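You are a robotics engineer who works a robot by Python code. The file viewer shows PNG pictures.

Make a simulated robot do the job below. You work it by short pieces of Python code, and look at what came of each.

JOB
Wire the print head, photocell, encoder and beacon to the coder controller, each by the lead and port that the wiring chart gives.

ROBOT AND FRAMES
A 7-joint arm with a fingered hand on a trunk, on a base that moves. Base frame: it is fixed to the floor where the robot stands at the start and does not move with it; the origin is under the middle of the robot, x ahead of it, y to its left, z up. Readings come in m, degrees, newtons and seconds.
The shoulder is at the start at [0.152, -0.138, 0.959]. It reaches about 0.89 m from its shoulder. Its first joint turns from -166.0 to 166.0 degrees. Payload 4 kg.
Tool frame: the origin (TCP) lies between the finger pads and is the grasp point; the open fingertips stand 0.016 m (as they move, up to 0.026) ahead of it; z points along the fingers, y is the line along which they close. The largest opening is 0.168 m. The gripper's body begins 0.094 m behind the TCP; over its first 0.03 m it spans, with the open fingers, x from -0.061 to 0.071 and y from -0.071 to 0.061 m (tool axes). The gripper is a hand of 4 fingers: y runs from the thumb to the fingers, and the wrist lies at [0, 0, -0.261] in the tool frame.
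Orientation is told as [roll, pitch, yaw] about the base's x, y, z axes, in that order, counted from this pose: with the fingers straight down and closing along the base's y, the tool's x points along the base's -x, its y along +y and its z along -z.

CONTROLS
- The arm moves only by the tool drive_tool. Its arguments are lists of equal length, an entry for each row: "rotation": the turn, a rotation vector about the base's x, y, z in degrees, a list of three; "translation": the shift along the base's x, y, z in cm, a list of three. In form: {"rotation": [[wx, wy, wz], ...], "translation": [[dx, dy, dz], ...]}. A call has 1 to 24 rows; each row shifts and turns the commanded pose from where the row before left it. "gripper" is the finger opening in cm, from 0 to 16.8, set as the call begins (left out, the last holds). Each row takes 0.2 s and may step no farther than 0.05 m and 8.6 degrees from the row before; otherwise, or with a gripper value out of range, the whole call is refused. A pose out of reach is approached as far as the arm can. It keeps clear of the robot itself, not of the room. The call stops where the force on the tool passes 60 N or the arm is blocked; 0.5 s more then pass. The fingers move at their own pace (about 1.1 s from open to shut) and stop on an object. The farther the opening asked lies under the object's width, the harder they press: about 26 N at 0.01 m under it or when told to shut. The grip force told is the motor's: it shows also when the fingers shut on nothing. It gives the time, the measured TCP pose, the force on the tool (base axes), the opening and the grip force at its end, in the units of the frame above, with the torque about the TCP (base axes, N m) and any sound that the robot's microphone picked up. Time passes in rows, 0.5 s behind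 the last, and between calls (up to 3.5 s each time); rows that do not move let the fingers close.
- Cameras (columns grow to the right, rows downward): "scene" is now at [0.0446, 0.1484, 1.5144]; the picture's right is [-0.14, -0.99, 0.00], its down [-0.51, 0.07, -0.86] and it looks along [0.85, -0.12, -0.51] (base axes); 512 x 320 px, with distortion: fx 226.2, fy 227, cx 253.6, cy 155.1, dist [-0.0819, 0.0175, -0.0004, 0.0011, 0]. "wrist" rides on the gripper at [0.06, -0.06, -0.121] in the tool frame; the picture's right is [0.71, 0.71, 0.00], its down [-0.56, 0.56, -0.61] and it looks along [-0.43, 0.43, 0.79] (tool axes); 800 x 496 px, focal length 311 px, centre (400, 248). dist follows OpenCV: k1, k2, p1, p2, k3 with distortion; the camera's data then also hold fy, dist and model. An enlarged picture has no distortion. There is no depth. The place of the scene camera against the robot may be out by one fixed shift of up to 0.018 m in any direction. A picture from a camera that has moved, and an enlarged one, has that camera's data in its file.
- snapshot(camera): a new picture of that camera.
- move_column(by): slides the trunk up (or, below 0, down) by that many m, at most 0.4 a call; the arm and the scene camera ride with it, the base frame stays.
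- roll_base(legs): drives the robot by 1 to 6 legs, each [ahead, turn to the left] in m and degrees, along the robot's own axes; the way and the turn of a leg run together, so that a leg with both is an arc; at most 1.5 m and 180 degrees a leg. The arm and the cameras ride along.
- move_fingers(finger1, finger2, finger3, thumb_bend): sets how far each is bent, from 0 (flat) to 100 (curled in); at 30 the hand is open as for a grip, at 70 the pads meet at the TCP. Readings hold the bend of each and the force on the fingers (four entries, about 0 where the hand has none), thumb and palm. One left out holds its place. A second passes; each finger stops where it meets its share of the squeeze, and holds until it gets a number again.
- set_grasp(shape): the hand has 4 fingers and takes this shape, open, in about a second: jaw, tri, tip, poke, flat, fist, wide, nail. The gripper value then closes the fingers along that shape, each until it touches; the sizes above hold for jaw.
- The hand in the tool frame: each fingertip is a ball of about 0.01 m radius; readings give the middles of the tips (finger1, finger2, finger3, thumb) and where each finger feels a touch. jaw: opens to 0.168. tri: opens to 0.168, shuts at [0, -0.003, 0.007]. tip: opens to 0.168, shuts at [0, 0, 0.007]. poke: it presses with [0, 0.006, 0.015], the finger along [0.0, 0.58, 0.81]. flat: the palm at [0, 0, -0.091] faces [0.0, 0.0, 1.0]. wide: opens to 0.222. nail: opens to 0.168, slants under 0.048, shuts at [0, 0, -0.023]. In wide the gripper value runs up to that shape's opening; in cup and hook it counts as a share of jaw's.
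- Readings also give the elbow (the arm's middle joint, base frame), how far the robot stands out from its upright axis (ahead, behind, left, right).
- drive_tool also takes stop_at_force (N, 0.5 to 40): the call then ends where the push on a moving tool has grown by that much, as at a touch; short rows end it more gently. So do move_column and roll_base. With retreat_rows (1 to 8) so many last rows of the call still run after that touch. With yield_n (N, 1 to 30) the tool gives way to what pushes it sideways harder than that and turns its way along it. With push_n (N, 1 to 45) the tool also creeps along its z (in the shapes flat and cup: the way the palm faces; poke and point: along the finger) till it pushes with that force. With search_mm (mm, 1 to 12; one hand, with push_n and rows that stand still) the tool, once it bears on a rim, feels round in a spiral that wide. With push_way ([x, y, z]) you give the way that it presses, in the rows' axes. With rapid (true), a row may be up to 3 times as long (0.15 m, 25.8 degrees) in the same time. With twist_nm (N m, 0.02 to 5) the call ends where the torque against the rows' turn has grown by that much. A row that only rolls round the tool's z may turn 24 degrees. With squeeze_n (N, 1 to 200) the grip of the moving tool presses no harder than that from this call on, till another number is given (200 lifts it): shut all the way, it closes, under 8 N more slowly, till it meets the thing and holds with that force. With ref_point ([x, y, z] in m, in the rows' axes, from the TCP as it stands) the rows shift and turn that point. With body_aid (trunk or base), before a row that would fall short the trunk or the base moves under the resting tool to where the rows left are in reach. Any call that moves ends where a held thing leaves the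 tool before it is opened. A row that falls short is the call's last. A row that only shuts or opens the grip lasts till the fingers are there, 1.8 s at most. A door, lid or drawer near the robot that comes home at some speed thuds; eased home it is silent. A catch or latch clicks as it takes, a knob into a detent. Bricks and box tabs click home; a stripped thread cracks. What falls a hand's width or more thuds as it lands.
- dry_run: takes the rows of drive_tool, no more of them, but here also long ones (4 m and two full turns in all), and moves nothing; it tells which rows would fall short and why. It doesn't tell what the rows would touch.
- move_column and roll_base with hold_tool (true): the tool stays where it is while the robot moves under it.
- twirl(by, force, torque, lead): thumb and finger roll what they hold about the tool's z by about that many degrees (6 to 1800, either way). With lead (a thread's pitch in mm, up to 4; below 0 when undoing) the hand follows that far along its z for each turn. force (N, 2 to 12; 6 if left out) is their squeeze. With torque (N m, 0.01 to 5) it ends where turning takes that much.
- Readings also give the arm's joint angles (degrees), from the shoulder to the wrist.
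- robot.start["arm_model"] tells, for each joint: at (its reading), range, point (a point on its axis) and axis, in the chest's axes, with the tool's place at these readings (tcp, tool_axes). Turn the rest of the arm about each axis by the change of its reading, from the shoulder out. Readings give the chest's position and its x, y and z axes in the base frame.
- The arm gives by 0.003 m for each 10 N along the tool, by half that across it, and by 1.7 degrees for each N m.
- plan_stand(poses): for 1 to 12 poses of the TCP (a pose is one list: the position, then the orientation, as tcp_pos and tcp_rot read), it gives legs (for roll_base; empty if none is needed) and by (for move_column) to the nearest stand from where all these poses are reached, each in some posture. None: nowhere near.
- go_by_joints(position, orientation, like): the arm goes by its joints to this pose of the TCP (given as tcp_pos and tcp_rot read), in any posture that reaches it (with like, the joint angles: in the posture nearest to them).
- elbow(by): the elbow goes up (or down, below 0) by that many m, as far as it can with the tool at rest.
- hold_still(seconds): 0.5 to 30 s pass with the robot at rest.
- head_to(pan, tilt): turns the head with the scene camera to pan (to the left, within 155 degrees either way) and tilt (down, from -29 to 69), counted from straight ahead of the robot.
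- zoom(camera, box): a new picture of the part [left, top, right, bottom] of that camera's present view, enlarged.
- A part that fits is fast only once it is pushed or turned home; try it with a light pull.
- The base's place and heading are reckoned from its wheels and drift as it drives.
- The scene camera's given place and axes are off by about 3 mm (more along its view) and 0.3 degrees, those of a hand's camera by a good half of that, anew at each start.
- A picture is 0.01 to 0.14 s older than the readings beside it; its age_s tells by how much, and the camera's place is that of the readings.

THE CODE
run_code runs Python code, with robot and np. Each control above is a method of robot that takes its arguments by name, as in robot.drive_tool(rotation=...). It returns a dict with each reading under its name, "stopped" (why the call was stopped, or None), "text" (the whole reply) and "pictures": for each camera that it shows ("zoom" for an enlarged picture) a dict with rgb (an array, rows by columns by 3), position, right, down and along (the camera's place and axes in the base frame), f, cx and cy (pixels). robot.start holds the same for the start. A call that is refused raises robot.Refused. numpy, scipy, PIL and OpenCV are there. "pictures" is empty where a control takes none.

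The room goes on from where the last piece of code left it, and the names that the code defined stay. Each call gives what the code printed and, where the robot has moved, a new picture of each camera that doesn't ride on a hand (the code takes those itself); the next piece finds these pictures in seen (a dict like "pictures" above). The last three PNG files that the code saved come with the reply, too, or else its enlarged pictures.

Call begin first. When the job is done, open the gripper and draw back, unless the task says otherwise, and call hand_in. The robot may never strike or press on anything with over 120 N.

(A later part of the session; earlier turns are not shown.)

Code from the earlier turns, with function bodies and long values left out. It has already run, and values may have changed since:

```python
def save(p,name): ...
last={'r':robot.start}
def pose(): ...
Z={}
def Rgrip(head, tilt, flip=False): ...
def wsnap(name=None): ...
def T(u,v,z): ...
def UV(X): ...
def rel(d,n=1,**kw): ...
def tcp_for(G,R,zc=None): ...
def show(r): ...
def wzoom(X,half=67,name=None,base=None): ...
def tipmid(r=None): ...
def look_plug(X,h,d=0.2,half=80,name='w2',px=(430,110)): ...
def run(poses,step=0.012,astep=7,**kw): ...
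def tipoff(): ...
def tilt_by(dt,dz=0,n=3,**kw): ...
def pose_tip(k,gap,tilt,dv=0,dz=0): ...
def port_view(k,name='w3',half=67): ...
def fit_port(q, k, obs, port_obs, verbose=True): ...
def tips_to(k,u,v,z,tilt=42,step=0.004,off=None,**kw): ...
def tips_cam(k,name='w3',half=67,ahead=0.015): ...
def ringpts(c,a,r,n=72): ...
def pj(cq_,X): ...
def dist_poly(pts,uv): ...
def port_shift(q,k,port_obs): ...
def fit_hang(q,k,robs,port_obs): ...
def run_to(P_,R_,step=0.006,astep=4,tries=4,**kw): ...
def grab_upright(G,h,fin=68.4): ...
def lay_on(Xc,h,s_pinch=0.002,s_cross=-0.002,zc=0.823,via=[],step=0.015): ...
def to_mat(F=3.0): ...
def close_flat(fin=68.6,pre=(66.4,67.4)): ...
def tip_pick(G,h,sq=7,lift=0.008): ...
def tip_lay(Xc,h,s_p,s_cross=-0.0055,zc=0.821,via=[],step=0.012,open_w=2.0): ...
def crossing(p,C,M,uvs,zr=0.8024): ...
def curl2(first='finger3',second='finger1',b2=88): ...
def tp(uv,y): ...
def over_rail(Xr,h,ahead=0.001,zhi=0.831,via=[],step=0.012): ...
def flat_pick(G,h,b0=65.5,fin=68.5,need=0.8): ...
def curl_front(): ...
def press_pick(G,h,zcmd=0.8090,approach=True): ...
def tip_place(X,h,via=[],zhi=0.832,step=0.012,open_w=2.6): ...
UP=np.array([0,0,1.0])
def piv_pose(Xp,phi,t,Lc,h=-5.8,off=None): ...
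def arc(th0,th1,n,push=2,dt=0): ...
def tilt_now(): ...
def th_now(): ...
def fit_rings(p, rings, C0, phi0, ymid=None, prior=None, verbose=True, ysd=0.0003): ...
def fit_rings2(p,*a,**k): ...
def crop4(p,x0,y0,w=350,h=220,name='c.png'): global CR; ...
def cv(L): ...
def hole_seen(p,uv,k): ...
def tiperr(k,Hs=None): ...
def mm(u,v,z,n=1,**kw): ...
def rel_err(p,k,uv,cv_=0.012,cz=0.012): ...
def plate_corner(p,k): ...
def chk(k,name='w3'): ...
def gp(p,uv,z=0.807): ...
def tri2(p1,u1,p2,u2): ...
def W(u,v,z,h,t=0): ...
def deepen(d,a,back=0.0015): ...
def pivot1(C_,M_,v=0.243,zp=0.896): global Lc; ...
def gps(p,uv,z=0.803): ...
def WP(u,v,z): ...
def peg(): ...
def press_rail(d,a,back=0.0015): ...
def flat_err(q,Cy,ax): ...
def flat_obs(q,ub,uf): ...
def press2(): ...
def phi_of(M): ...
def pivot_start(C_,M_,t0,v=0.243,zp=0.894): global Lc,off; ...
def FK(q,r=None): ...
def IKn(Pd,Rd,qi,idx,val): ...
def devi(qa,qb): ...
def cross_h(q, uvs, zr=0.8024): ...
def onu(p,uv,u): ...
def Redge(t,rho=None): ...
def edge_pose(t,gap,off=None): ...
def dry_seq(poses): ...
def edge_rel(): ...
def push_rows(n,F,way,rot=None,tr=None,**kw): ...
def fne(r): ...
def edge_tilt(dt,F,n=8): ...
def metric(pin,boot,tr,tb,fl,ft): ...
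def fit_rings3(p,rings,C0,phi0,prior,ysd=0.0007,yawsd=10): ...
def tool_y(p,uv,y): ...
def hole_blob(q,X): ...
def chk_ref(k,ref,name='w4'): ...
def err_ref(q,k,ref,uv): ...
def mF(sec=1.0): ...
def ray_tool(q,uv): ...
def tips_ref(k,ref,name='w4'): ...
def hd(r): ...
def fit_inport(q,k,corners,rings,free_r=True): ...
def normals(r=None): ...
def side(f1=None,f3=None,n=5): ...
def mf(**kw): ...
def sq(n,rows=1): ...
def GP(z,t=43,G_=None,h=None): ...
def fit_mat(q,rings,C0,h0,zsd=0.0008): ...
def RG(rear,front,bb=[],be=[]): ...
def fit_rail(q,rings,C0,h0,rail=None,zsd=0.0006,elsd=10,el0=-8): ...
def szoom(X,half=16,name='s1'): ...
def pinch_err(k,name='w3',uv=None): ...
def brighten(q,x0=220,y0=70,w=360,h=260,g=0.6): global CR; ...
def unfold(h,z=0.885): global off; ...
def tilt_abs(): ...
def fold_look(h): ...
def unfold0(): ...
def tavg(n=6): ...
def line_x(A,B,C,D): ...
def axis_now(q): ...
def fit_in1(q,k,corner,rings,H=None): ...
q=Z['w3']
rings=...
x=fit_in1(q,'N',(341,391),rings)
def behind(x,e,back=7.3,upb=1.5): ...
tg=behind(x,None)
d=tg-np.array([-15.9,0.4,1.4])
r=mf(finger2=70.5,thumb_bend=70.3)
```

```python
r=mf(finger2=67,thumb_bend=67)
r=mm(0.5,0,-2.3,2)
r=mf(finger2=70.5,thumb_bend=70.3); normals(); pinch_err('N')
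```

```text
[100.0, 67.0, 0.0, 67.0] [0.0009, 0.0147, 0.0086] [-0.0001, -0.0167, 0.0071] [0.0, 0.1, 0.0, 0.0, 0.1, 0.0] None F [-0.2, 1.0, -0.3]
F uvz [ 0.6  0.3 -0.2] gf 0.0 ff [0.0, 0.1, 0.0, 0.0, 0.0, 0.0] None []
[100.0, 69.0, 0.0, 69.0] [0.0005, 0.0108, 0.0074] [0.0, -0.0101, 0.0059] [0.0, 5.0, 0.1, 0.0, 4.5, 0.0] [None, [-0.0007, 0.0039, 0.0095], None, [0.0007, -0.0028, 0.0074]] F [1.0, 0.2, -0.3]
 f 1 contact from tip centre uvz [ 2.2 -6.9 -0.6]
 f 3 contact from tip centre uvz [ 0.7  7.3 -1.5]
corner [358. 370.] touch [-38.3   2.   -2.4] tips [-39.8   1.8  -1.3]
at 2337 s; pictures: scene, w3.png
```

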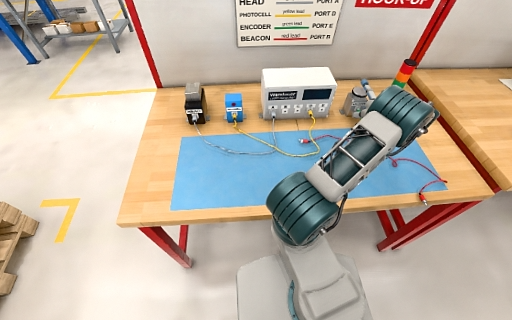

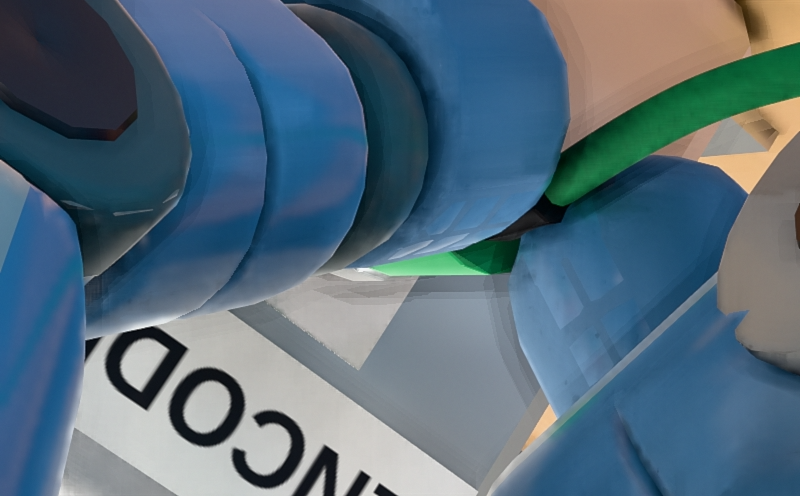

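```python
r=mm(1.2,-1.5,2.7,5); show(r); normals(); pinch_err('N')
r=mm(3,0,0.2,6,stop_at_force=12); show(r); normals(); pinch_err('N')
```

```text
F uvz [-1.6  0.5 -1. ] gf 5.7 ff [0.0, 5.8, 0.0, 0.0, 4.5, 0.0] None []
 b 69.0 68.0 tips [0.0108, 0.0074] [-0.0104, 0.0052] ff 5.8 4.5 touch [[-0.0012, 0.0042, 0.0086], [0.0006, -0.0029, 0.0066]] F [-1.5, 0.7, -1.0] z 0.8563
 f 1 contact from tip centre uvz [ 1.9 -6.6  0.4]
 f 3 contact from tip centre uvz [ 0.8  7.5 -1.4]
corner [367. 379.] touch [-38.2   1.6   1.4] tips [-39.6   1.1   1.9]
F uvz [-7.  -0.1  0.4] gf 6.4 ff [0.1, 6.5, 0.1, 0.1, 6.4, 0.1] None []
 b 68.0 70.0 tips [0.0126, 0.0075] [-0.0082, 0.0079] ff 6.5 6.4 touch [[-0.0005, 0.0072, 0.0108], [0.0006, -0.0022, 0.0105]] F [-7.0, 0.6, 0.4] z 0.8554
 f 1 contact from tip centre uvz [ 2.8 -5.5 -1.7]
 f 3 contact from tip centre uvz [ 1.3  6.  -2.5]
corner [361. 381.] touch [-36.7   1.   -2. ] tips [-38.8   0.7   0.1]
at 2341 s; pictures: scene, w3.png
```

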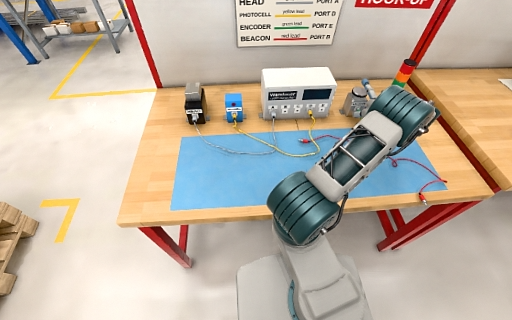

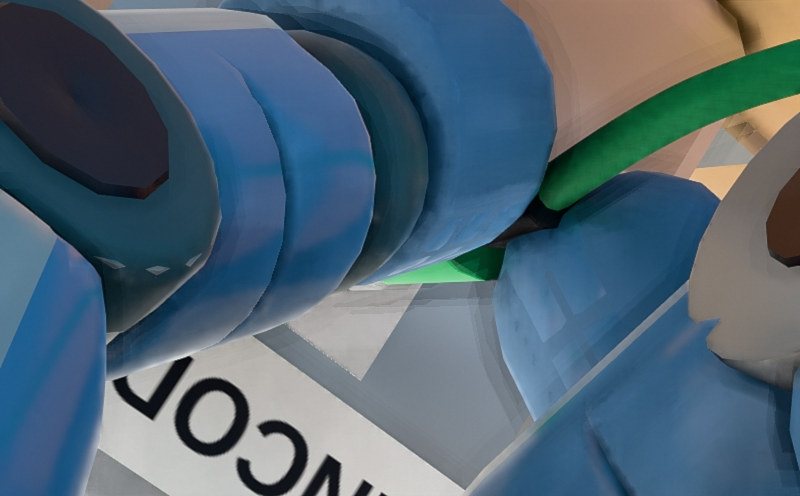

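```python
r=mm(0.5,-0.8,1.5,3,squeeze_n=40); show(r); normals(); pinch_err('N','w4')
if 'heard' not in r['text']:
    r=mm(3.5,0,0.3,7,stop_at_force=12); show(r); normals(); pinch_err('N')
```

```text
F uvz [-5.6  0.8  0. ] gf 6.4 ff [0.0, 8.2, 0.0, 0.1, 4.5, 0.0] None []
 b 71.0 68.0 tips [0.008, 0.0064] [-0.0149, 0.007] ff 8.2 4.5 touch [[-0.0042, 0.0034, 0.0099], [0.0004, -0.0071, 0.0088]] F [-5.5, 1.4, 0.0] z 0.857
 f 1 contact from tip centre uvz [ 5.9 -4.7  1.1]
 f 3 contact from tip centre uvz [ 1.3  7.8 -1.4]
corner [357. 386.] touch [-35.   -2.5   2.1] tips [-38.6  -4.1   2.2]
F uvz [-8.   1.6  1.6] gf 7.7 ff [0.0, 9.1, 0.0, 0.1, 7.4, 0.1] None []
 b 69.0 70.0 tips [0.0116, 0.0077] [-0.0084, 0.0068] ff 9.1 7.4 touch [[-0.0027, 0.0063, 0.0121], [-0.0011, -0.0034, 0.0092]] F [-7.8, 2.4, 1.6] z 0.8591
 f 1 contact from tip centre uvz [ 5.3 -5.4 -0.8]
 f 3 contact from tip centre uvz [ 2.4  4.9 -1.1]
corner [354. 382.] touch [-32.7  -0.3   2.1] tips [-36.5  -0.1   3. ]
at 2344 s; pictures: scene, w4.png, w3.png
```

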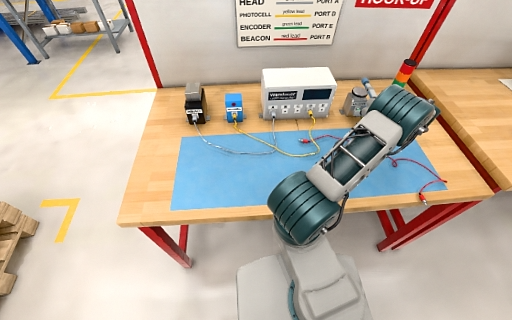

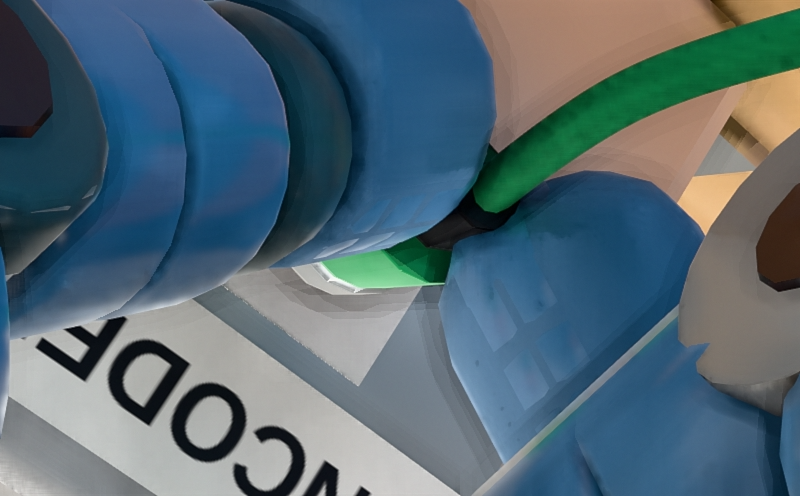

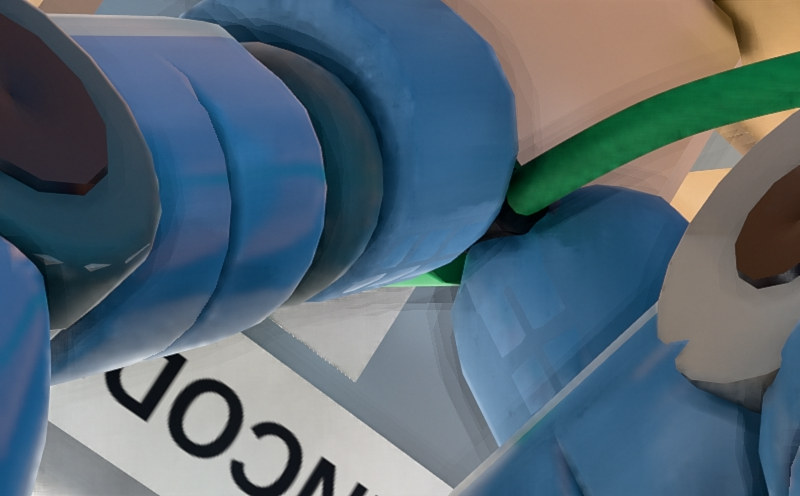

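```python
r=mm(3,0.3,-0.8,6,stop_at_force=12); show(r); normals(); pinch_err('N')
```

```text
F uvz [-12.7   2.4   0.8] gf 10.3 ff [0.0, 11.6, 0.1, 0.0, 8.1, 0.0] None ['heard: snap']
 b 69.0 70.0 tips [0.0116, 0.0077] [-0.0084, 0.0068] ff 11.6 8.1 touch [[-0.0034, 0.0071, 0.0117], [-0.0008, -0.0035, 0.01]] F [-12.4, 3.6, 0.8] z 0.8579
 f 1 contact from tip centre uvz [ 5.5 -4.6 -0. ]
 f 3 contact from tip centre uvz [ 2.8  4.8 -1.9]
corner [360. 381.] touch [-29.9   0.3   1.7] tips [-34.    0.2   2.6]
at 2345 s; pictures: scene, w3.png
```

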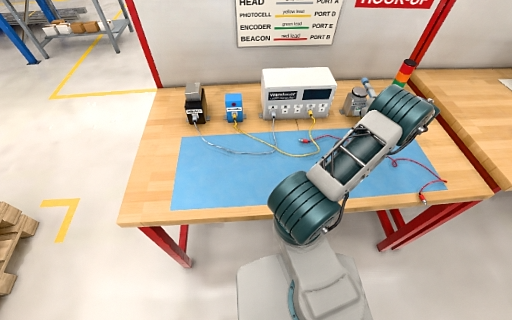

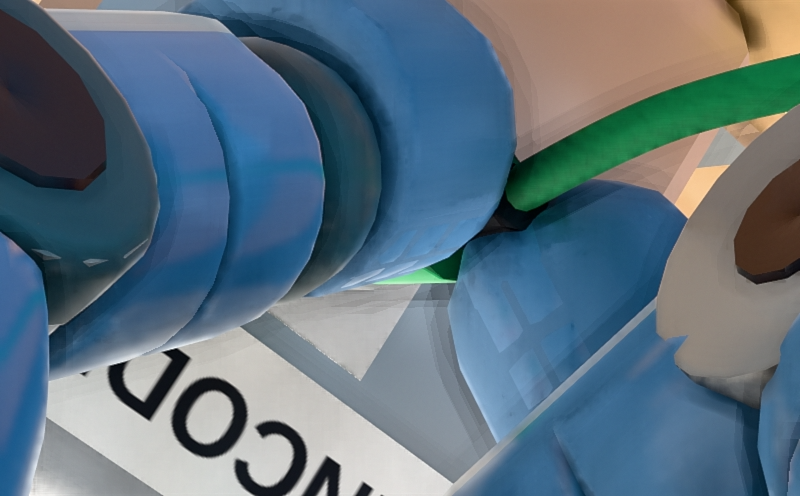

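```python
r=mm(1.5,0.5,0,4); show(r)
r=mm(-3,0,0,3)
r=mf(finger2=61,thumb_bend=61)
pinch_err('N')
```

```text
F uvz [-17.    2.5   1.4] gf 10.5 ff [0.0, 12.6, 0.1, 0.0, 7.9, 0.1] None []
 b 68.0 70.0 tips [0.012, 0.0082] [-0.0084, 0.0068] ff 12.6 7.9 touch [[-0.0025, 0.0081, 0.0118], [-0.0008, -0.0028, 0.0097]] F [-16.7, 4.2, 1.4] z 0.8579
F uvz [-10.5   1.9   0.8] gf 9.8 ff [0.0, 9.5, 0.0, 0.0, 9.1, 0.0] None []
[100.0, 61.0, 0.0, 61.0] [0.0005, 0.027, 0.0067] [0.0001, -0.0281, 0.0075] [0.0, 0.1, 0.0, 0.0, 0.0, 0.0] None F [-0.1, 0.1, -0.4]
corner [344. 378.] touch [-27.9  -0.4   1.4] tips [-27.9  -0.4   1.4]
at 2348 s; pictures: scene, w3.png
```

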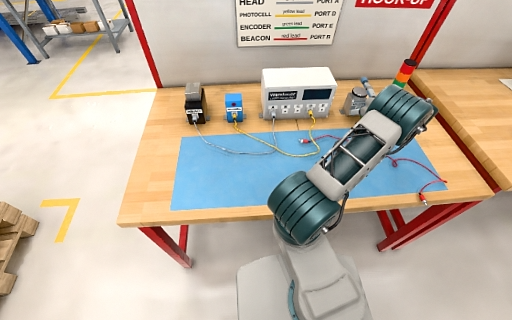

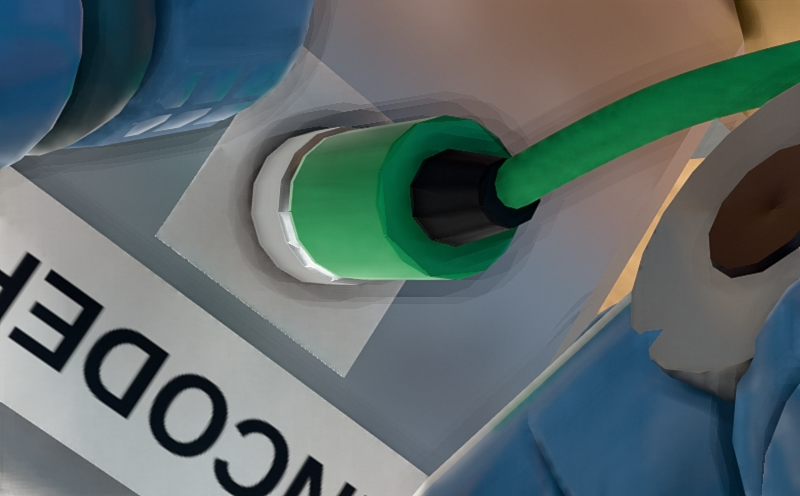

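```python
q=Z['w3']
rings=RG([(444,116),(474,120),(499,139),(415,123),(390,147),(377,181),(379,218),(394,252),(420,274),(452,280),(484,272),(508,250)],[(325,138),(305,156),(292,182),(291,216),(300,245),(317,266),(338,278)],[(447,150),(422,160),(410,186),(413,215),(430,238),(453,246)],[(497,160),(482,176),(479,203),(492,223),(514,228),(533,219)])+[(0.017,0.0076,[(292,136),(269,152),(255,178),(252,210),(259,241),(276,266),(298,281)])]
x=fit_in1(q,'N',(345,377),rings)
mm(-30,0,6,4); mm(-50,0,45,5); mm(-40,20,40,4)
last['r']=robot.hold_still(seconds=0.5)
wsnap('w1')
s=robot.zoom(camera='scene',box=[270,90,450,202]); S1=s['pictures']['zoom']; S1['scene']=True; save(S1,'s1.png')
```

```text
depth 8.6 yaw 0.9 pitch -0.8 rms 1.2 tips s -9.5 lat -0.0 up 1.2
F uvz [0.3 0.3 0.1] gf 0.1 ff [0.0, 0.1, 0.0, 0.0, 0.0, 0.1] None []
F uvz [-0.4  0.1  1.6] gf 0.0 ff [0.0, 0.1, 0.0, 0.0, 0.0, 0.0] None []
F uvz [ 0.  -0.5 -0.6] gf 0.1 ff [0.0, 0.0, 0.0, 0.1, 0.0, 0.1] None []
at 2353 s; pictures: scene, w1.png, s1.png
```

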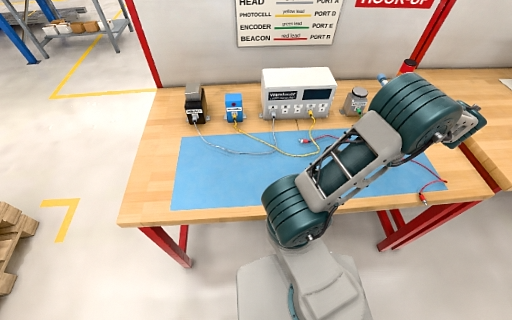

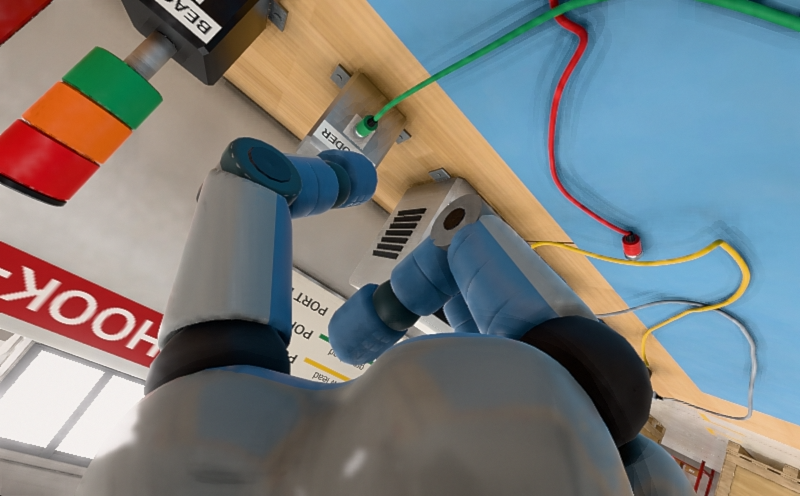

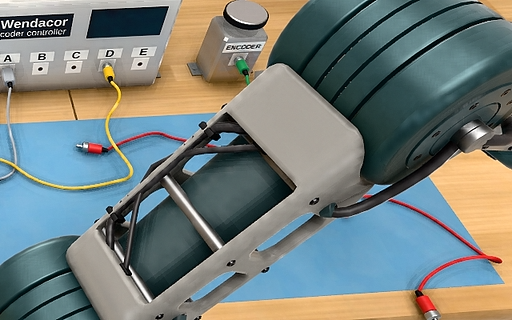

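```python
off=np.array([0,0,0.007])
r=run([W(-0.20,-0.22,0.97,-20,30),W(-0.24,-0.15,0.98,-50,0)],step=0.02,astep=5)
unfold0(); last['r']=robot.hold_still(seconds=0.5)
w=wsnap('w1')
```

```text
[100.0, 57.0, 0.0, 57.0] [-0.0004, 0.0364, 0.0073] [0.0001, -0.037, 0.0073] [0.0, 0.0, 0.0, 0.1, 0.0, 0.1] None F [-0.4, 0.0, -0.2]
[11.0, 57.0, 0.0, 57.0] [[0.118, -0.0002, -0.0082], [-0.0004, 0.0364, 0.0073], [-0.1267, 0.0, -0.0153], [0.0001, -0.037, 0.0073]] [0.1, 0.1, 0.1, 0.0, 0.1, 0.1] None
[4.0, 65.0, 5.0, 65.0] [-0.1, -0.1, -49.6] [-25.7, 73.0, 20.3, 82.9, 1.0, 76.7, -93.3]
at 2368 s; pictures: scene, w1.png
```

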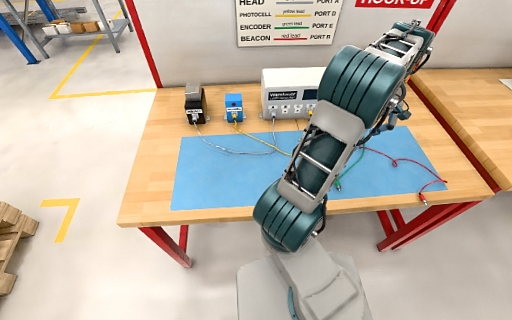

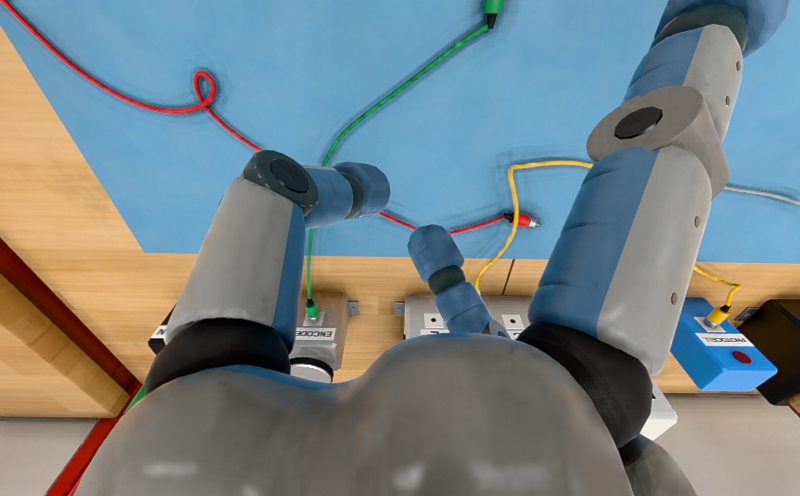

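```python
w=Z['w1']
def trace(p,uvs,z=0.8010,nm=''):
    P_=[gp(p,uv,z) for uv in uvs]
    for a,b in zip(P_[:-1],P_[1:]): print(nm,UV(a)[:2].round(3),round(np.degrees(np.arctan2(*(b-a)[[1,0]]))))
    print(nm,UV(P_[-1])[:2].round(3)); return P_
PY=trace(w,[(515,222),(511,170),(530,166),(560,163),(590,165)],nm='y')
PR=trace(w,[(210,108),(235,134),(260,149),(385,213),(410,225),(450,232),(480,225),(505,217),(535,223)],nm='r')
PG=trace(w,[(310,235),(327,160),(350,127),(420,75),(470,38),(490,27),(494,5)],nm='g')
Xg=PG[-1]+(PG[-1]-PG[-2])*0.0; Xg[2]=0.807
Z['w2']=look_plug(Xg,-10,d=0.2,half=80); last['r']=robot.hold_still(seconds=0.5); print(last['r']['joint angles'])
```

```text
y [-0.121 -0.013] -168
y [-0.186 -0.034] 99
y [-0.191 -0.015] 92
y [-0.195  0.015] 82
y [-0.193  0.047]
r [-0.242 -0.331] 28
r [-0.218 -0.315] 49
r [-0.203 -0.294] 54
r [-0.13  -0.168] 56
r [-0.113 -0.138] 74
r [-0.104 -0.089] 102
r [-0.115 -0.054] 108
r [-0.127 -0.027] 73
r [-0.12   0.011]
g [-0.096 -0.261] 155
g [-0.193 -0.228] 136
g [-0.227 -0.201] 119
g [-0.273 -0.135] 119
g [-0.301 -0.096] 111
g [-0.309 -0.081] 173
g [-0.323 -0.08 ]
[-45.1, 90.0, 20.1, 106.6, -0.5, 53.3, -129.1]
at 2371 s; pictures: scene, w1.png, w2.png
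```

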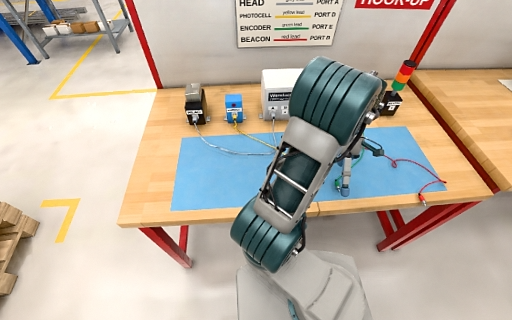

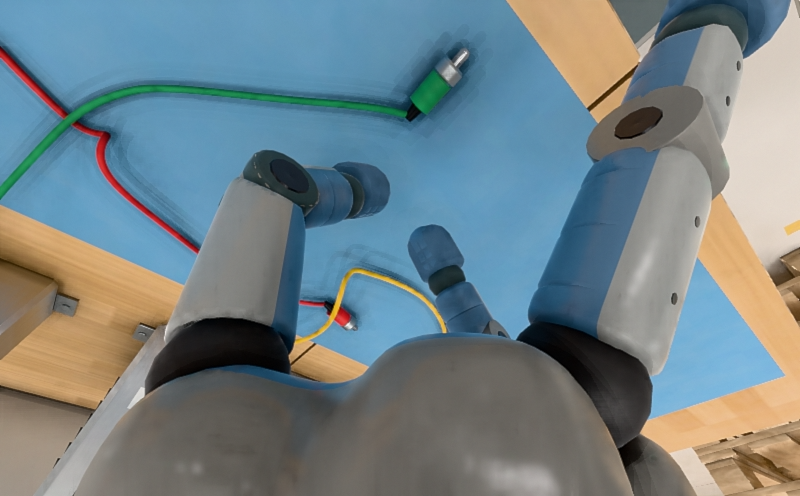

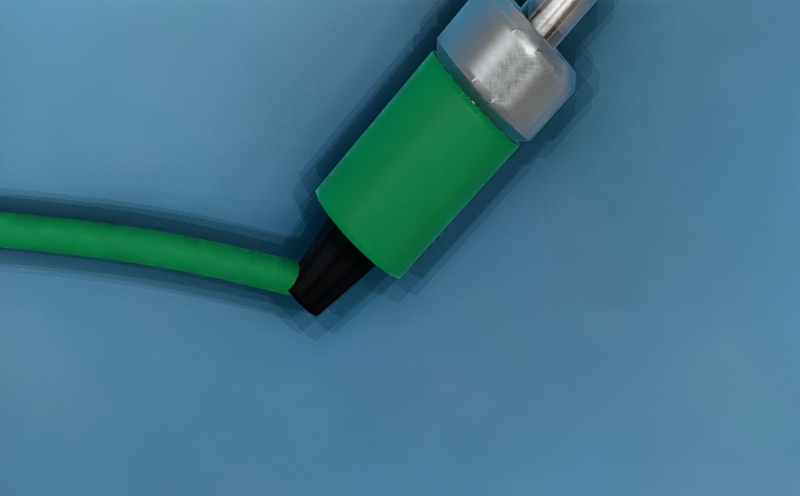

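```python
q=Z['w2']; Cg,ag,e=flat_obs(q,(303,302),(477,96)); hg=np.degrees(np.arctan2(ag[1],ag[0])); print(UV(Cg))
Xr=PY[3]+(PY[4]-PY[3])*0.25; print(UV(Xr)); ur=UV(Xr); off=np.array([0,0,0.007])
dry_seq([W(*UV(Cg)[:2],0.812,hg-180),W(-0.28,-0.04,0.83,-70),W(ur[0],ur[1],0.815,48-180),W(ur[0],ur[1],0.90,48-180),W(ur[0]-0.03,ur[1],0.93,-40,20),W(ur[0],ur[1],0.88,20,35),W(ur[0],ur[1],0.812,48,43)])
```

```text
L 29.2 head 174.3
tips at s -45.5 lat -16.2 z 0.8714
[-0.32936181 -0.08296516  0.807     ]
[-0.19457159  0.02344005  0.801     ]
every row is in reach
fingertips at the last pose, as now bent (base frame): [[0.652, -0.197, 0.744], [0.707, -0.107, 0.814], [0.775, -0.062, 0.911], [0.737, -0.133, 0.813]]
at 2371 s; pictures: scene
```

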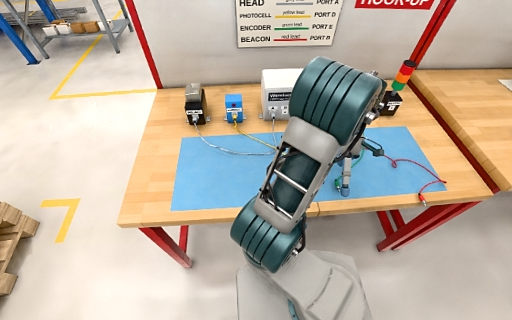

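```python
r=robot.drive_tool(rotation=[[0,0,0]]*2,translation=[[0,0,0]]*2,gripper=2.0); last['r']=r
G=Cg-ag*0.003
ok=tip_pick(G,hg-180,4); print(ok)
if ok:
    over_rail(Xr,48-180,ahead=0.0,zhi=0.832,via=[(T(-0.30,-0.055,0.8),-40),(T(-0.25,-0.015,0.8),-100)],step=0.012)
    last['r']=robot.hold_still(seconds=0.5); wsnap('w1'); Z['w3']=wzoom(tipmid(),80,'w3')
```

```text
t 2374.5 pos [0.5813, -0.2087, 0.8208] rot [0.0, 0.2, -5.9] F [-0.5, -0.7, 0.0] M [0.0, 0.0, 0.0] w 0.0194 gf 0.1 stop None
t 2376.3 pos [0.5823, -0.2072, 0.8185] rot [0.0, 0.2, -5.9] F [1.2, 0.5, 0.5] M [-0.01, 0.02, 0.04] w 0.0202 gf 0.1 stop stopped in row 7: the force on the tool changed by as much as was asked; the commanded pose now lies on the row's line, as far along as the tool got
tips [ 0.5821 -0.2075  0.8117] err [0.2 2.7]
 b 68.0 68.0 tips [0.0138, 0.0067] [-0.0135, 0.0077] ff 6.8 5.5 touch [[0.0001, 0.0086, 0.013], [-0.0005, -0.0073, 0.0103]] F [-0.1, 1.1, 3.4] z 0.8187
[ 0.58208936 -0.20736877  0.81149935]
t 2379.0 pos [0.5818, -0.2086, 0.8229] rot [0.0, 0.2, -5.9] F [0.4, 0.3, 0.3] M [0.02, 0.01, 0.0] w 0.007 gf 4.1 stop None
 b 68.0 68.0 tips [0.0138, 0.0067] [-0.0135, 0.0077] ff 4.0 4.0 touch [[0.0003, 0.0066, 0.0098], [0.0003, -0.0059, 0.0096]] F [0.4, 0.3, 0.3] z 0.8229
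True
 b 68.0 68.0 tips [0.0138, 0.0067] [-0.0135, 0.0077] ff 3.7 3.6 touch [[0.0004, 0.0072, 0.01], [0.0003, -0.0055, 0.0106]] F [1.2, 0.9, -0.2] z 0.8302
tips [ 0.7213 -0.1186  0.823 ] aim [ 0.7233 -0.1173  0.801 ]
at 2385 s; pictures: scene, w1.png, w3.png
```

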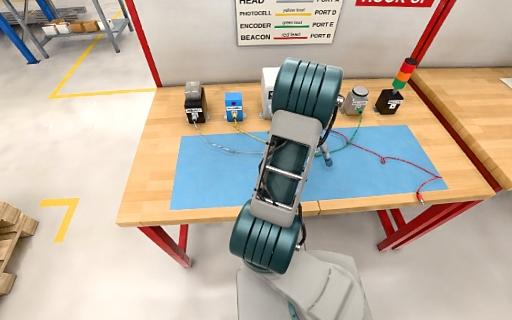

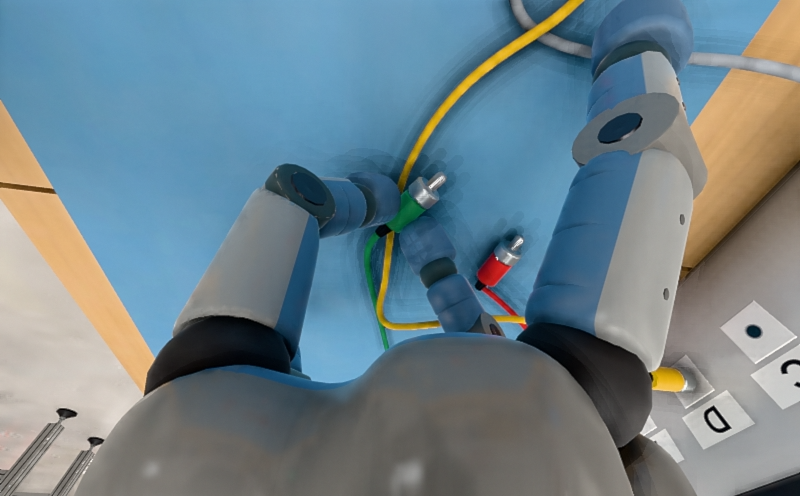

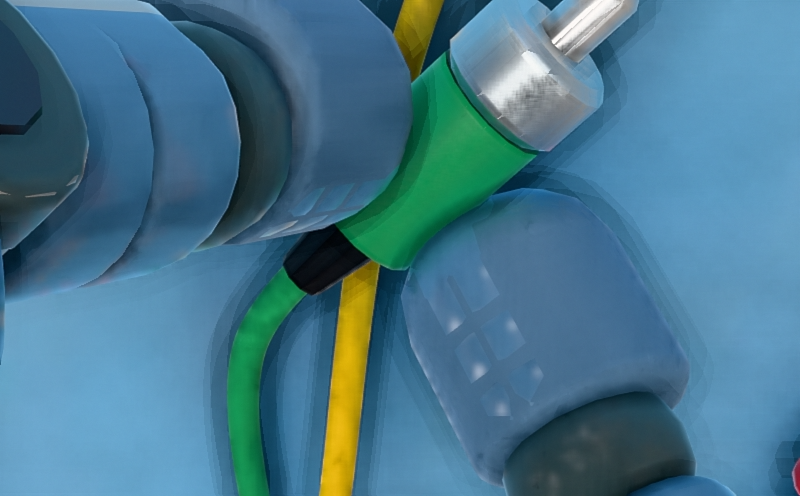

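```python
q=Z['w3']; P,R=q['tcp']; tm=P+R@tipoff(); zc=tm[2]-0.0062
Xb_,Xf_=gp(q,(297,280),zc),gp(q,(492,103),zc); a_=(Xf_-Xb_); print(np.linalg.norm(a_)); a_/=np.linalg.norm(a_); C_=(Xb_+a_*0.02+Xf_-a_*0.01)/2
print('head',np.degrees(np.arctan2(a_[1],a_[0])),'tips s',(tm-C_)@a_,'lat',(tm-C_)@np.cross(UP,a_),tm[2])
for zr in (0.8005,0.8024,0.805):
    A,B=gp(q,(415,30),zr),gp(q,(360,280),zr); dr=(A-B)/np.linalg.norm(A-B); s_,t_=np.linalg.solve(np.c_[a_[:2],-dr[:2]],(A-C_)[:2]); print(zr,'crossing',round(s_*1e3,1),'rail head',np.degrees(np.arctan2(dr[1],dr[0])).round(1))
```

```text
0.030189553400850472
head 50.017270366670246 tips s -0.0022715797257325814 lat 0.0008539836618949512 0.8217664527486448
0.8005 crossing -4.4 rail head 82.0
0.8024 crossing -4.8 rail head 82.0
0.805 crossing -5.3 rail head 82.0
at 2385 s; pictures: none, as the robot has not moved
```

```python
r=rel(-UP*0.002,2); show(r)
r=rel([0,0,-0.005],10,stop_at_force=0.9); show(r); print(tipmid())
r=robot.drive_tool(rotation=[[0,0,0]]*2,translation=[[0,0,0]]*2,gripper=1.9); last['r']=r; hd(r)
last['r']=robot.hold_still(seconds=0.5)
r=robot.drive_tool(rotation=[[0,0,0]]*2,translation=[[0,0,0]]*2,gripper=2.6); last['r']=r
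Xc=C_.copy(); Xc[2]=0.809
r=rel([0,0,0.05],4)
mf(finger2=57,thumb_bend=57); sq(200); side(f1=100)
Z['w4']=wzoom(Xc,67,'w4')
for b in (60,75,80,84):
    side(f3=b)
wsnap('w1')
```

```text
t 2385.7 pos [0.7215, -0.116, 0.8266] rot [-0.1, 0.1, -132.1] F [0.4, 0.4, 0.2] M [0.02, 0.0, 0.01] w 0.0063 gf 4.2 stop None
 b 68.0 68.0 tips [0.0132, 0.0076] [-0.0135, 0.0077] ff 4.3 4.3 touch [[-0.0001, 0.006, 0.0098], [-0.0001, -0.0062, 0.0099]] F [0.4, 0.4, 0.2] z 0.8266
t 2388.7 pos [0.7234, -0.1176, 0.8227] rot [-0.1, 0.1, -132.1] F [0.0, 0.2, 1.6] M [0.03, 0.01, 0.02] w 0.0064 gf 4.3 stop stopped in row 10: the force on the tool changed by as much as was asked; the commanded pose now lies on the row's line, as far along as the tool got
 b 68.0 68.0 tips [0.0132, 0.0076] [-0.0135, 0.0077] ff 4.5 4.5 touch [[-0.0005, 0.0056, 0.0103], [0.0002, -0.0061, 0.0107]] F [0.0, 0.2, 1.6] z 0.8227
[ 0.72322071 -0.11755478  0.81505011]
t 2393.0 pos [0.7246, -0.1167, 0.872] rot [-0.1, 0.1, -132.1] F [0.3, 0.0, -0.4] M [0.01, 0.0, -0.03] w 0.0235 gf 0.0 stop None
[4.0, 63.0, 5.0, 62.0] [0.0001, 0.0249, 0.0072] [-0.0003, -0.0283, 0.0069] [0.0, 0.1, 0.0, 0.1, 0.0, 0.0] None F [-0.4, 0.2, 0.6]
[97.0, 56.0, 5.0, 56.0] [[-0.0241, 0.0004, -0.0459], [-0.0004, 0.0393, 0.0069], [-0.1242, 0.0003, -0.012], [0.0004, -0.0395, 0.0074]] [0.0, 0.1, 0.1, 0.0, 0.0, 0.0] None
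[100.0, 56.0, 60.0, 56.0] [[-0.0235, 0.0006, -0.0533], [-0.0004, 0.0393, 0.0069], [-0.0311, 0.0, 0.0076], [0.0004, -0.0395, 0.0074]] [0.0, 0.1, 0.0, 0.0, 0.0, 0.0] None
[100.0, 56.0, 75.0, 56.0] [[-0.0235, 0.0006, -0.0533], [-0.0004, 0.0393, 0.0069], [-0.0002, 0.0003, -0.001], [0.0004, -0.0395, 0.0074]] [0.0, 0.0, 0.0, 0.0, 0.0, 0.1] None
[100.0, 56.0, 79.0, 56.0] [[-0.0235, 0.0006, -0.0533], [-0.0004, 0.0393, 0.0069], [0.007, -0.0001, -0.0082], [0.0004, -0.0395, 0.0074]] [0.1, 0.0, 0.1, 0.0, 0.0, 0.0] None
[100.0, 56.0, 83.0, 56.0] [[-0.0235, 0.0006, -0.0533], [-0.0004, 0.0393, 0.0069], [0.0121, -0.0001, -0.0161], [0.0004, -0.0395, 0.0074]] [0.0, 0.0, 0.0, 0.0, 0.0, 0.1] None
at 2410 s; pictures: scene, w4.png, w1.png
```

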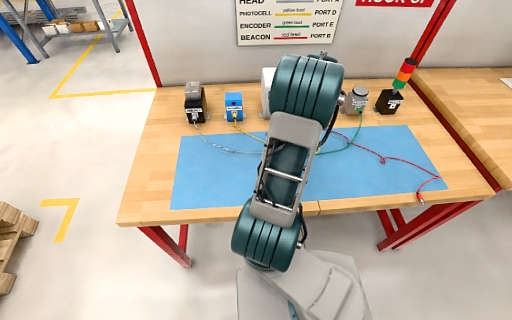

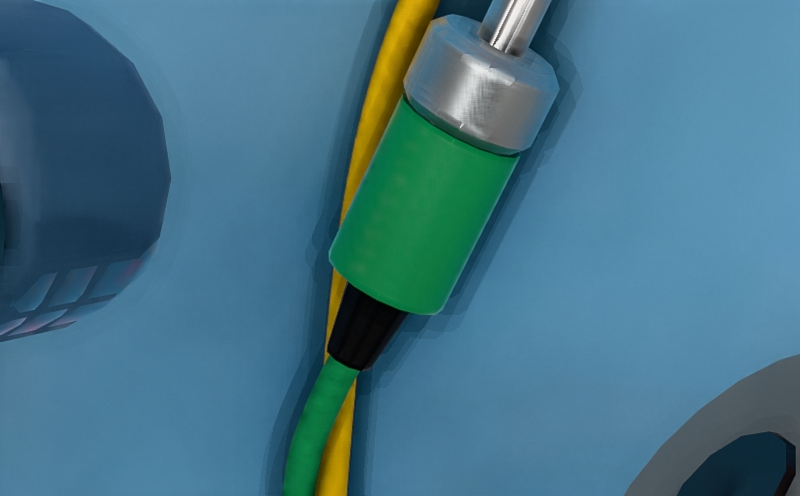

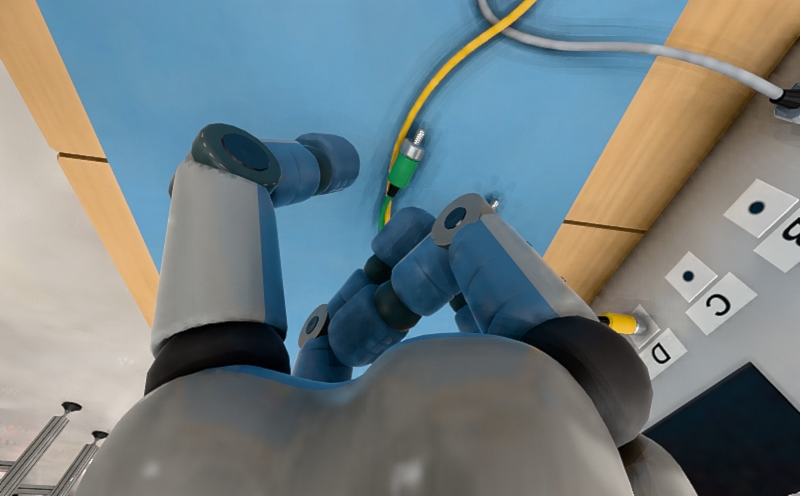

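```python
sq(20)
for b in (87,90):
    side(f3=b,n=2)
r=mf(finger2=67,thumb_bend=67)
wsnap('w1'); Z['w3']=wzoom(tipmid(),67,'w3')
```

```text
[100.0, 56.0, 85.0, 56.0] [[-0.0234, 0.0005, -0.0542], [-0.0004, 0.0393, 0.0069], [0.0152, 0.0003, -0.0213], [0.0004, -0.0395, 0.0074]] [0.1, 0.0, 0.1, 0.1, 0.1, 0.1] None
[100.0, 56.0, 87.0, 56.0] [[-0.023, 0.0, -0.055], [-0.0004, 0.0393, 0.0069], [0.0163, -0.001, -0.0254], [0.0004, -0.0395, 0.0074]] [0.1, 0.0, 0.0, 0.1, 0.0, 0.0] None
[100.0, 63.0, 87.0, 67.0] [-0.0002, 0.0236, 0.0093] [-0.0002, -0.0162, 0.0074] [0.0, 0.0, 0.0, 0.1, 0.0, 0.1] None F [0.3, 0.3, -0.1]
at 2415 s; pictures: scene, w1.png, w3.png
```

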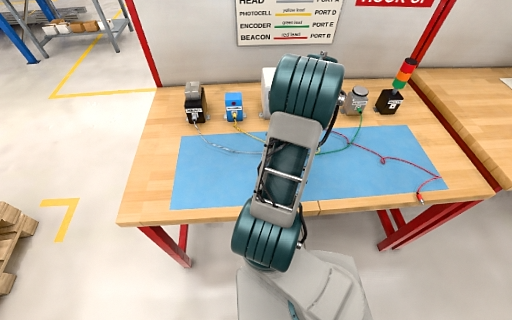

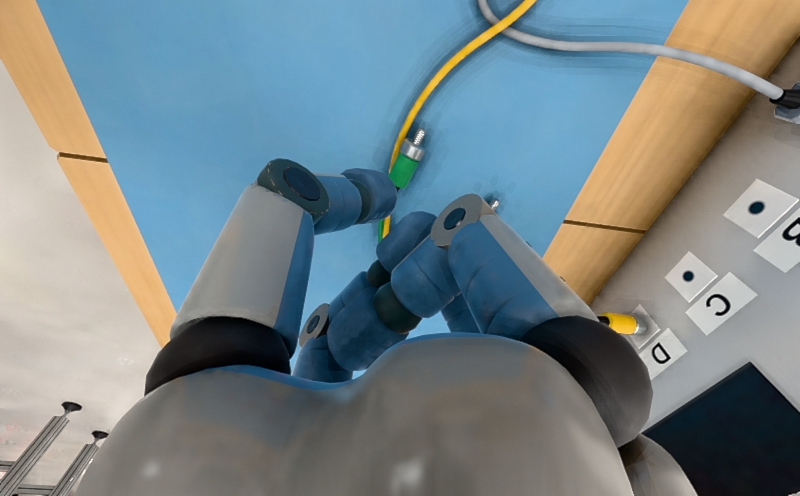

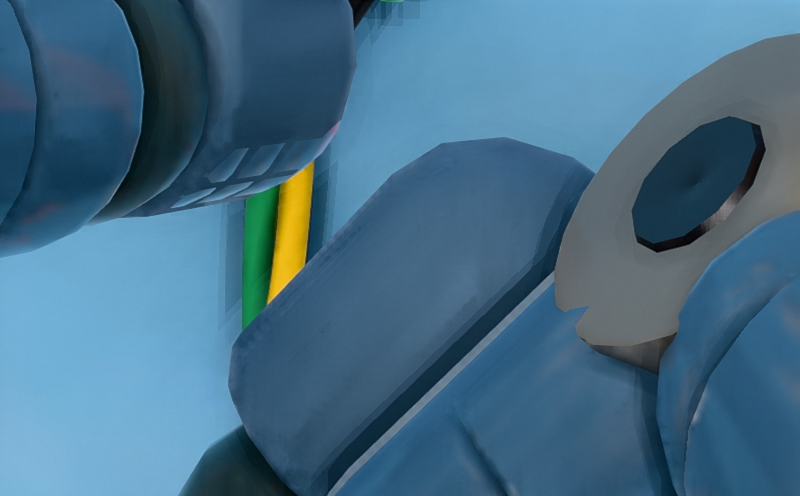

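```python
sq(200); mf(finger2=57,thumb_bend=57,finger3=80); side(f3=5)
unfold0()
q=Z['w4']; Cg,ag,e=flat_obs(q,(343,364),(462,125)); hg=np.degrees(np.arctan2(ag[1],ag[0]))
PY=trace(q,[(425,0),(385,80),(358,180),(340,300),(335,480)],nm='y'); lat=np.cross(UP,ag); print([round((p-Cg)@lat*1e3,1) for p in PY],[round((p-Cg)@ag*1e3,1) for p in PY])
```

```text
[100.0, 57.0, 80.0, 56.0] [-0.0005, 0.037, 0.0074] [-0.0002, -0.0393, 0.0071] [0.0, 0.0, 0.0, 0.1, 0.1, 0.1] None F [-0.1, -0.2, -0.1]
[100.0, 56.0, 6.0, 56.0] [[-0.0242, 0.0003, -0.0525], [-0.0003, 0.0384, 0.0072], [-0.1232, 0.0, -0.0126], [-0.0002, -0.0393, 0.0071]] [0.1, 0.0, 0.0, 0.0, 0.0, 0.0] None
[100.0, 57.0, 6.0, 57.0] [0.0007, 0.0362, 0.007] [-0.0001, -0.0373, 0.0064] [0.1, 0.0, 0.0, 0.0, 0.0, 0.0] None F [0.6, -0.7, 0.2]
[10.0, 57.0, 6.0, 57.0] [[0.1181, 0.0, -0.0097], [0.0007, 0.0362, 0.007], [-0.1232, 0.0, -0.0126], [-0.0001, -0.0373, 0.0064]] [0.0, 0.1, 0.0, 0.0, 0.0, 0.1] None
[5.0, 65.0, 4.0, 65.0] [-0.1, 0.1, -132.1] [-46.6, 72.8, 25.2, 98.2, -0.2, 56.7, 11.4]
L 31.4 head 68.2
tips at s -0.4 lat 2.1 z 0.8652
y [-0.194  0.046] -113
y [-0.197  0.037] -102
y [-0.198  0.025] -96
y [-0.198  0.01 ] -90
y [-0.196 -0.015]
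[np.float64(8.2), np.float64(8.5), np.float64(6.5), np.float64(2.5), np.float64(-6.8)] [np.float64(19.1), np.float64(9.6), np.float64(-2.0), np.float64(-16.3), np.float64(-39.1)]
at 2433 s; pictures: scene
```

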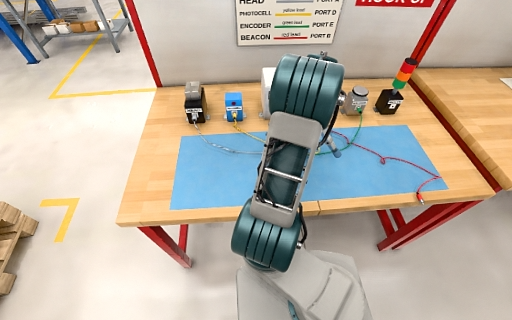

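```python
w=wsnap('w'); q=wzoom(Cg,67,'w2'); print(Cg,UV(Cg),hg, pose()[0], last['r']['tcp_rot'], last['r']['joint angles'])
r=robot.snapshot(camera='scene'); save(r['pictures']['scene'],'s.png')
```

```text
[ 0.72665742 -0.11608257  0.807     ] [-0.19137554  0.02499101  0.807     ] 68.20543496801128 [ 0.7246 -0.1167  0.8719] [-0.1, 0.1, -132.1] [-46.6, 72.8, 25.2, 98.2, -0.2, 56.7, 11.4]
at 2433 s; pictures: w.png, w2.png, s.png
```

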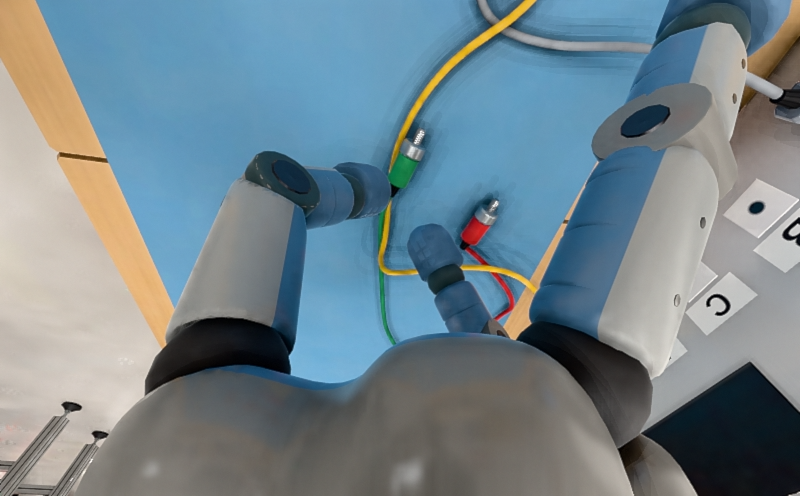

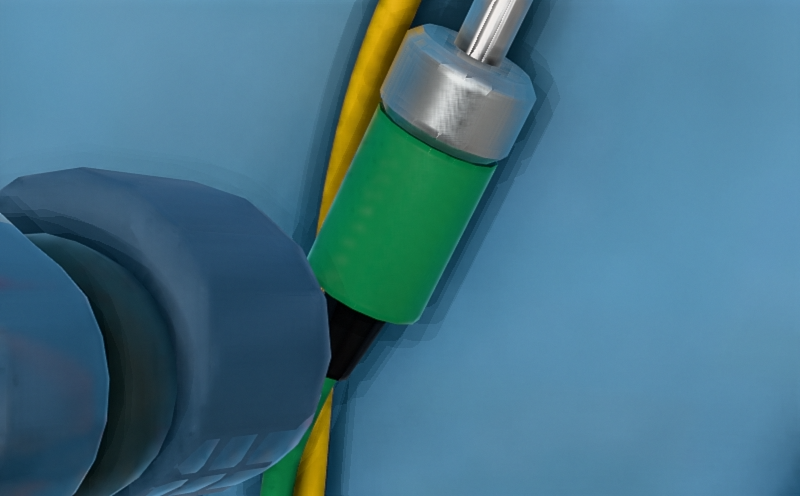

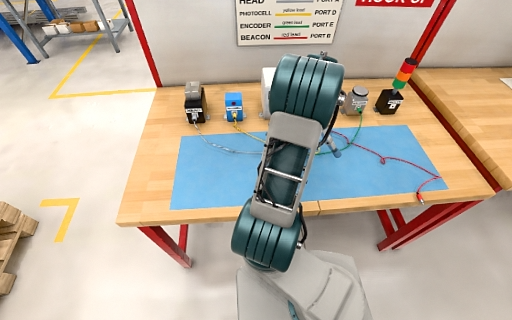

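```python
q=Z['w2']
Cg,ag,e=flat_obs(q,(326,374),(441,123))
hg=np.degrees(np.arctan2(ag[1],ag[0]))
print(UV(Cg))
G=Cg-0.003*ag
h=hg-180
Ru=Rgrip(h,0)
run([(tcp_for(G,Ru,0.85),Ru),(tcp_for(G,Ru,0.832),Ru)],step=0.012,astep=4)
last['r']=robot.hold_still(seconds=0.5); print(last['r']['tcp_rot'],last['r']['joint angles']); show(last['r'])
q=wzoom(Cg,80,'w2')
```

```text
L 32.4 head 70.0
tips at s -1.1 lat 2.1 z 0.8652
[-0.19116521  0.02568886  0.807     ]
[-0.1, 0.0, -110.1] [-45.1, 71.2, 28.0, 100.7, -0.2, 51.3, -10.7]
 b 65.0 65.0 tips [0.0197, 0.0066] [-0.0207, 0.0068] ff 0.0 0.1 touch [] F [0.2, -0.2, 0.5] z 0.8411
at 2435 s; pictures: scene, w2.png
```

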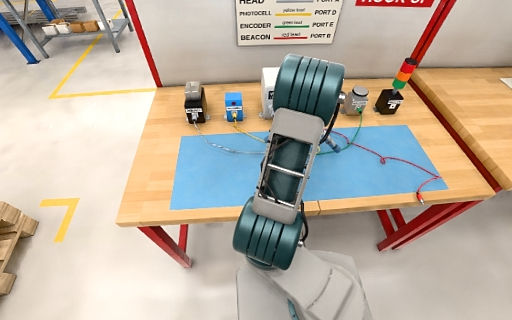

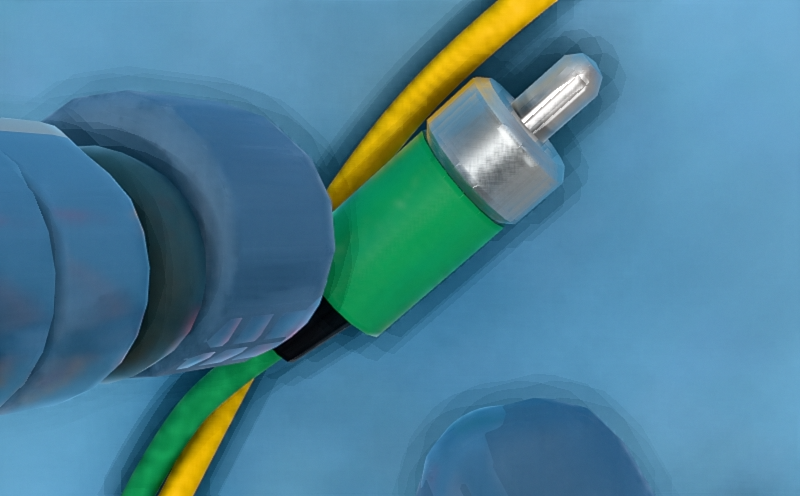

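```python
Cg,ag,e=flat_obs(q,(280,352),(464,177))
G=Cg-0.0035*ag
ok=tip_pick(G,h,4); print(ok)
last['r']=robot.hold_still(seconds=0.5)
q=wzoom(tipmid(),110,'w2')
```

```text
L 31.3 head 72.0
tips at s -2.3 lat 1.7 z 0.8351
t 2436.7 pos [0.7286, -0.1198, 0.8237] rot [-0.1, 0.0, -110.1] F [0.5, 0.2, 0.5] M [0.01, -0.01, 0.0] w 0.0204 gf 0.1 stop None
t 2438.8 pos [0.7283, -0.1197, 0.8177] rot [-0.1, 0.0, -110.1] F [-0.7, -0.2, 0.6] M [0.0, 0.01, 0.02] w 0.0208 gf 0.0 stop stopped in row 8: the force on the tool changed by as much as was asked; the commanded pose now lies on the row's line, as far along as the tool got
tips [ 0.7279 -0.1193  0.811 ] err [-1.5  0.4]
 b 67.0 68.0 tips [0.0151, 0.0072] [-0.0145, 0.0072] ff 7.2 4.7 touch [[-0.0007, 0.01, 0.0106], [0.0007, -0.0072, 0.0088]] F [1.2, 0.2, 3.4] z 0.8179
[ 0.72844907 -0.11965231  0.81070081]
t 2441.5 pos [0.7269, -0.121, 0.825] rot [0.0, 0.1, -109.8] F [0.1, 0.9, -1.1] M [-0.01, -0.02, -0.01] w 0.0079 gf 4.2 stop None
 b 67.0 68.0 tips [0.0151, 0.0072] [-0.0138, 0.0073] ff 4.7 4.5 touch [[0.0002, 0.007, 0.0081], [0.0004, -0.0062, 0.0096]] F [0.1, 0.9, -1.1] z 0.825
True
at 2442 s; pictures: scene, w2.png
```

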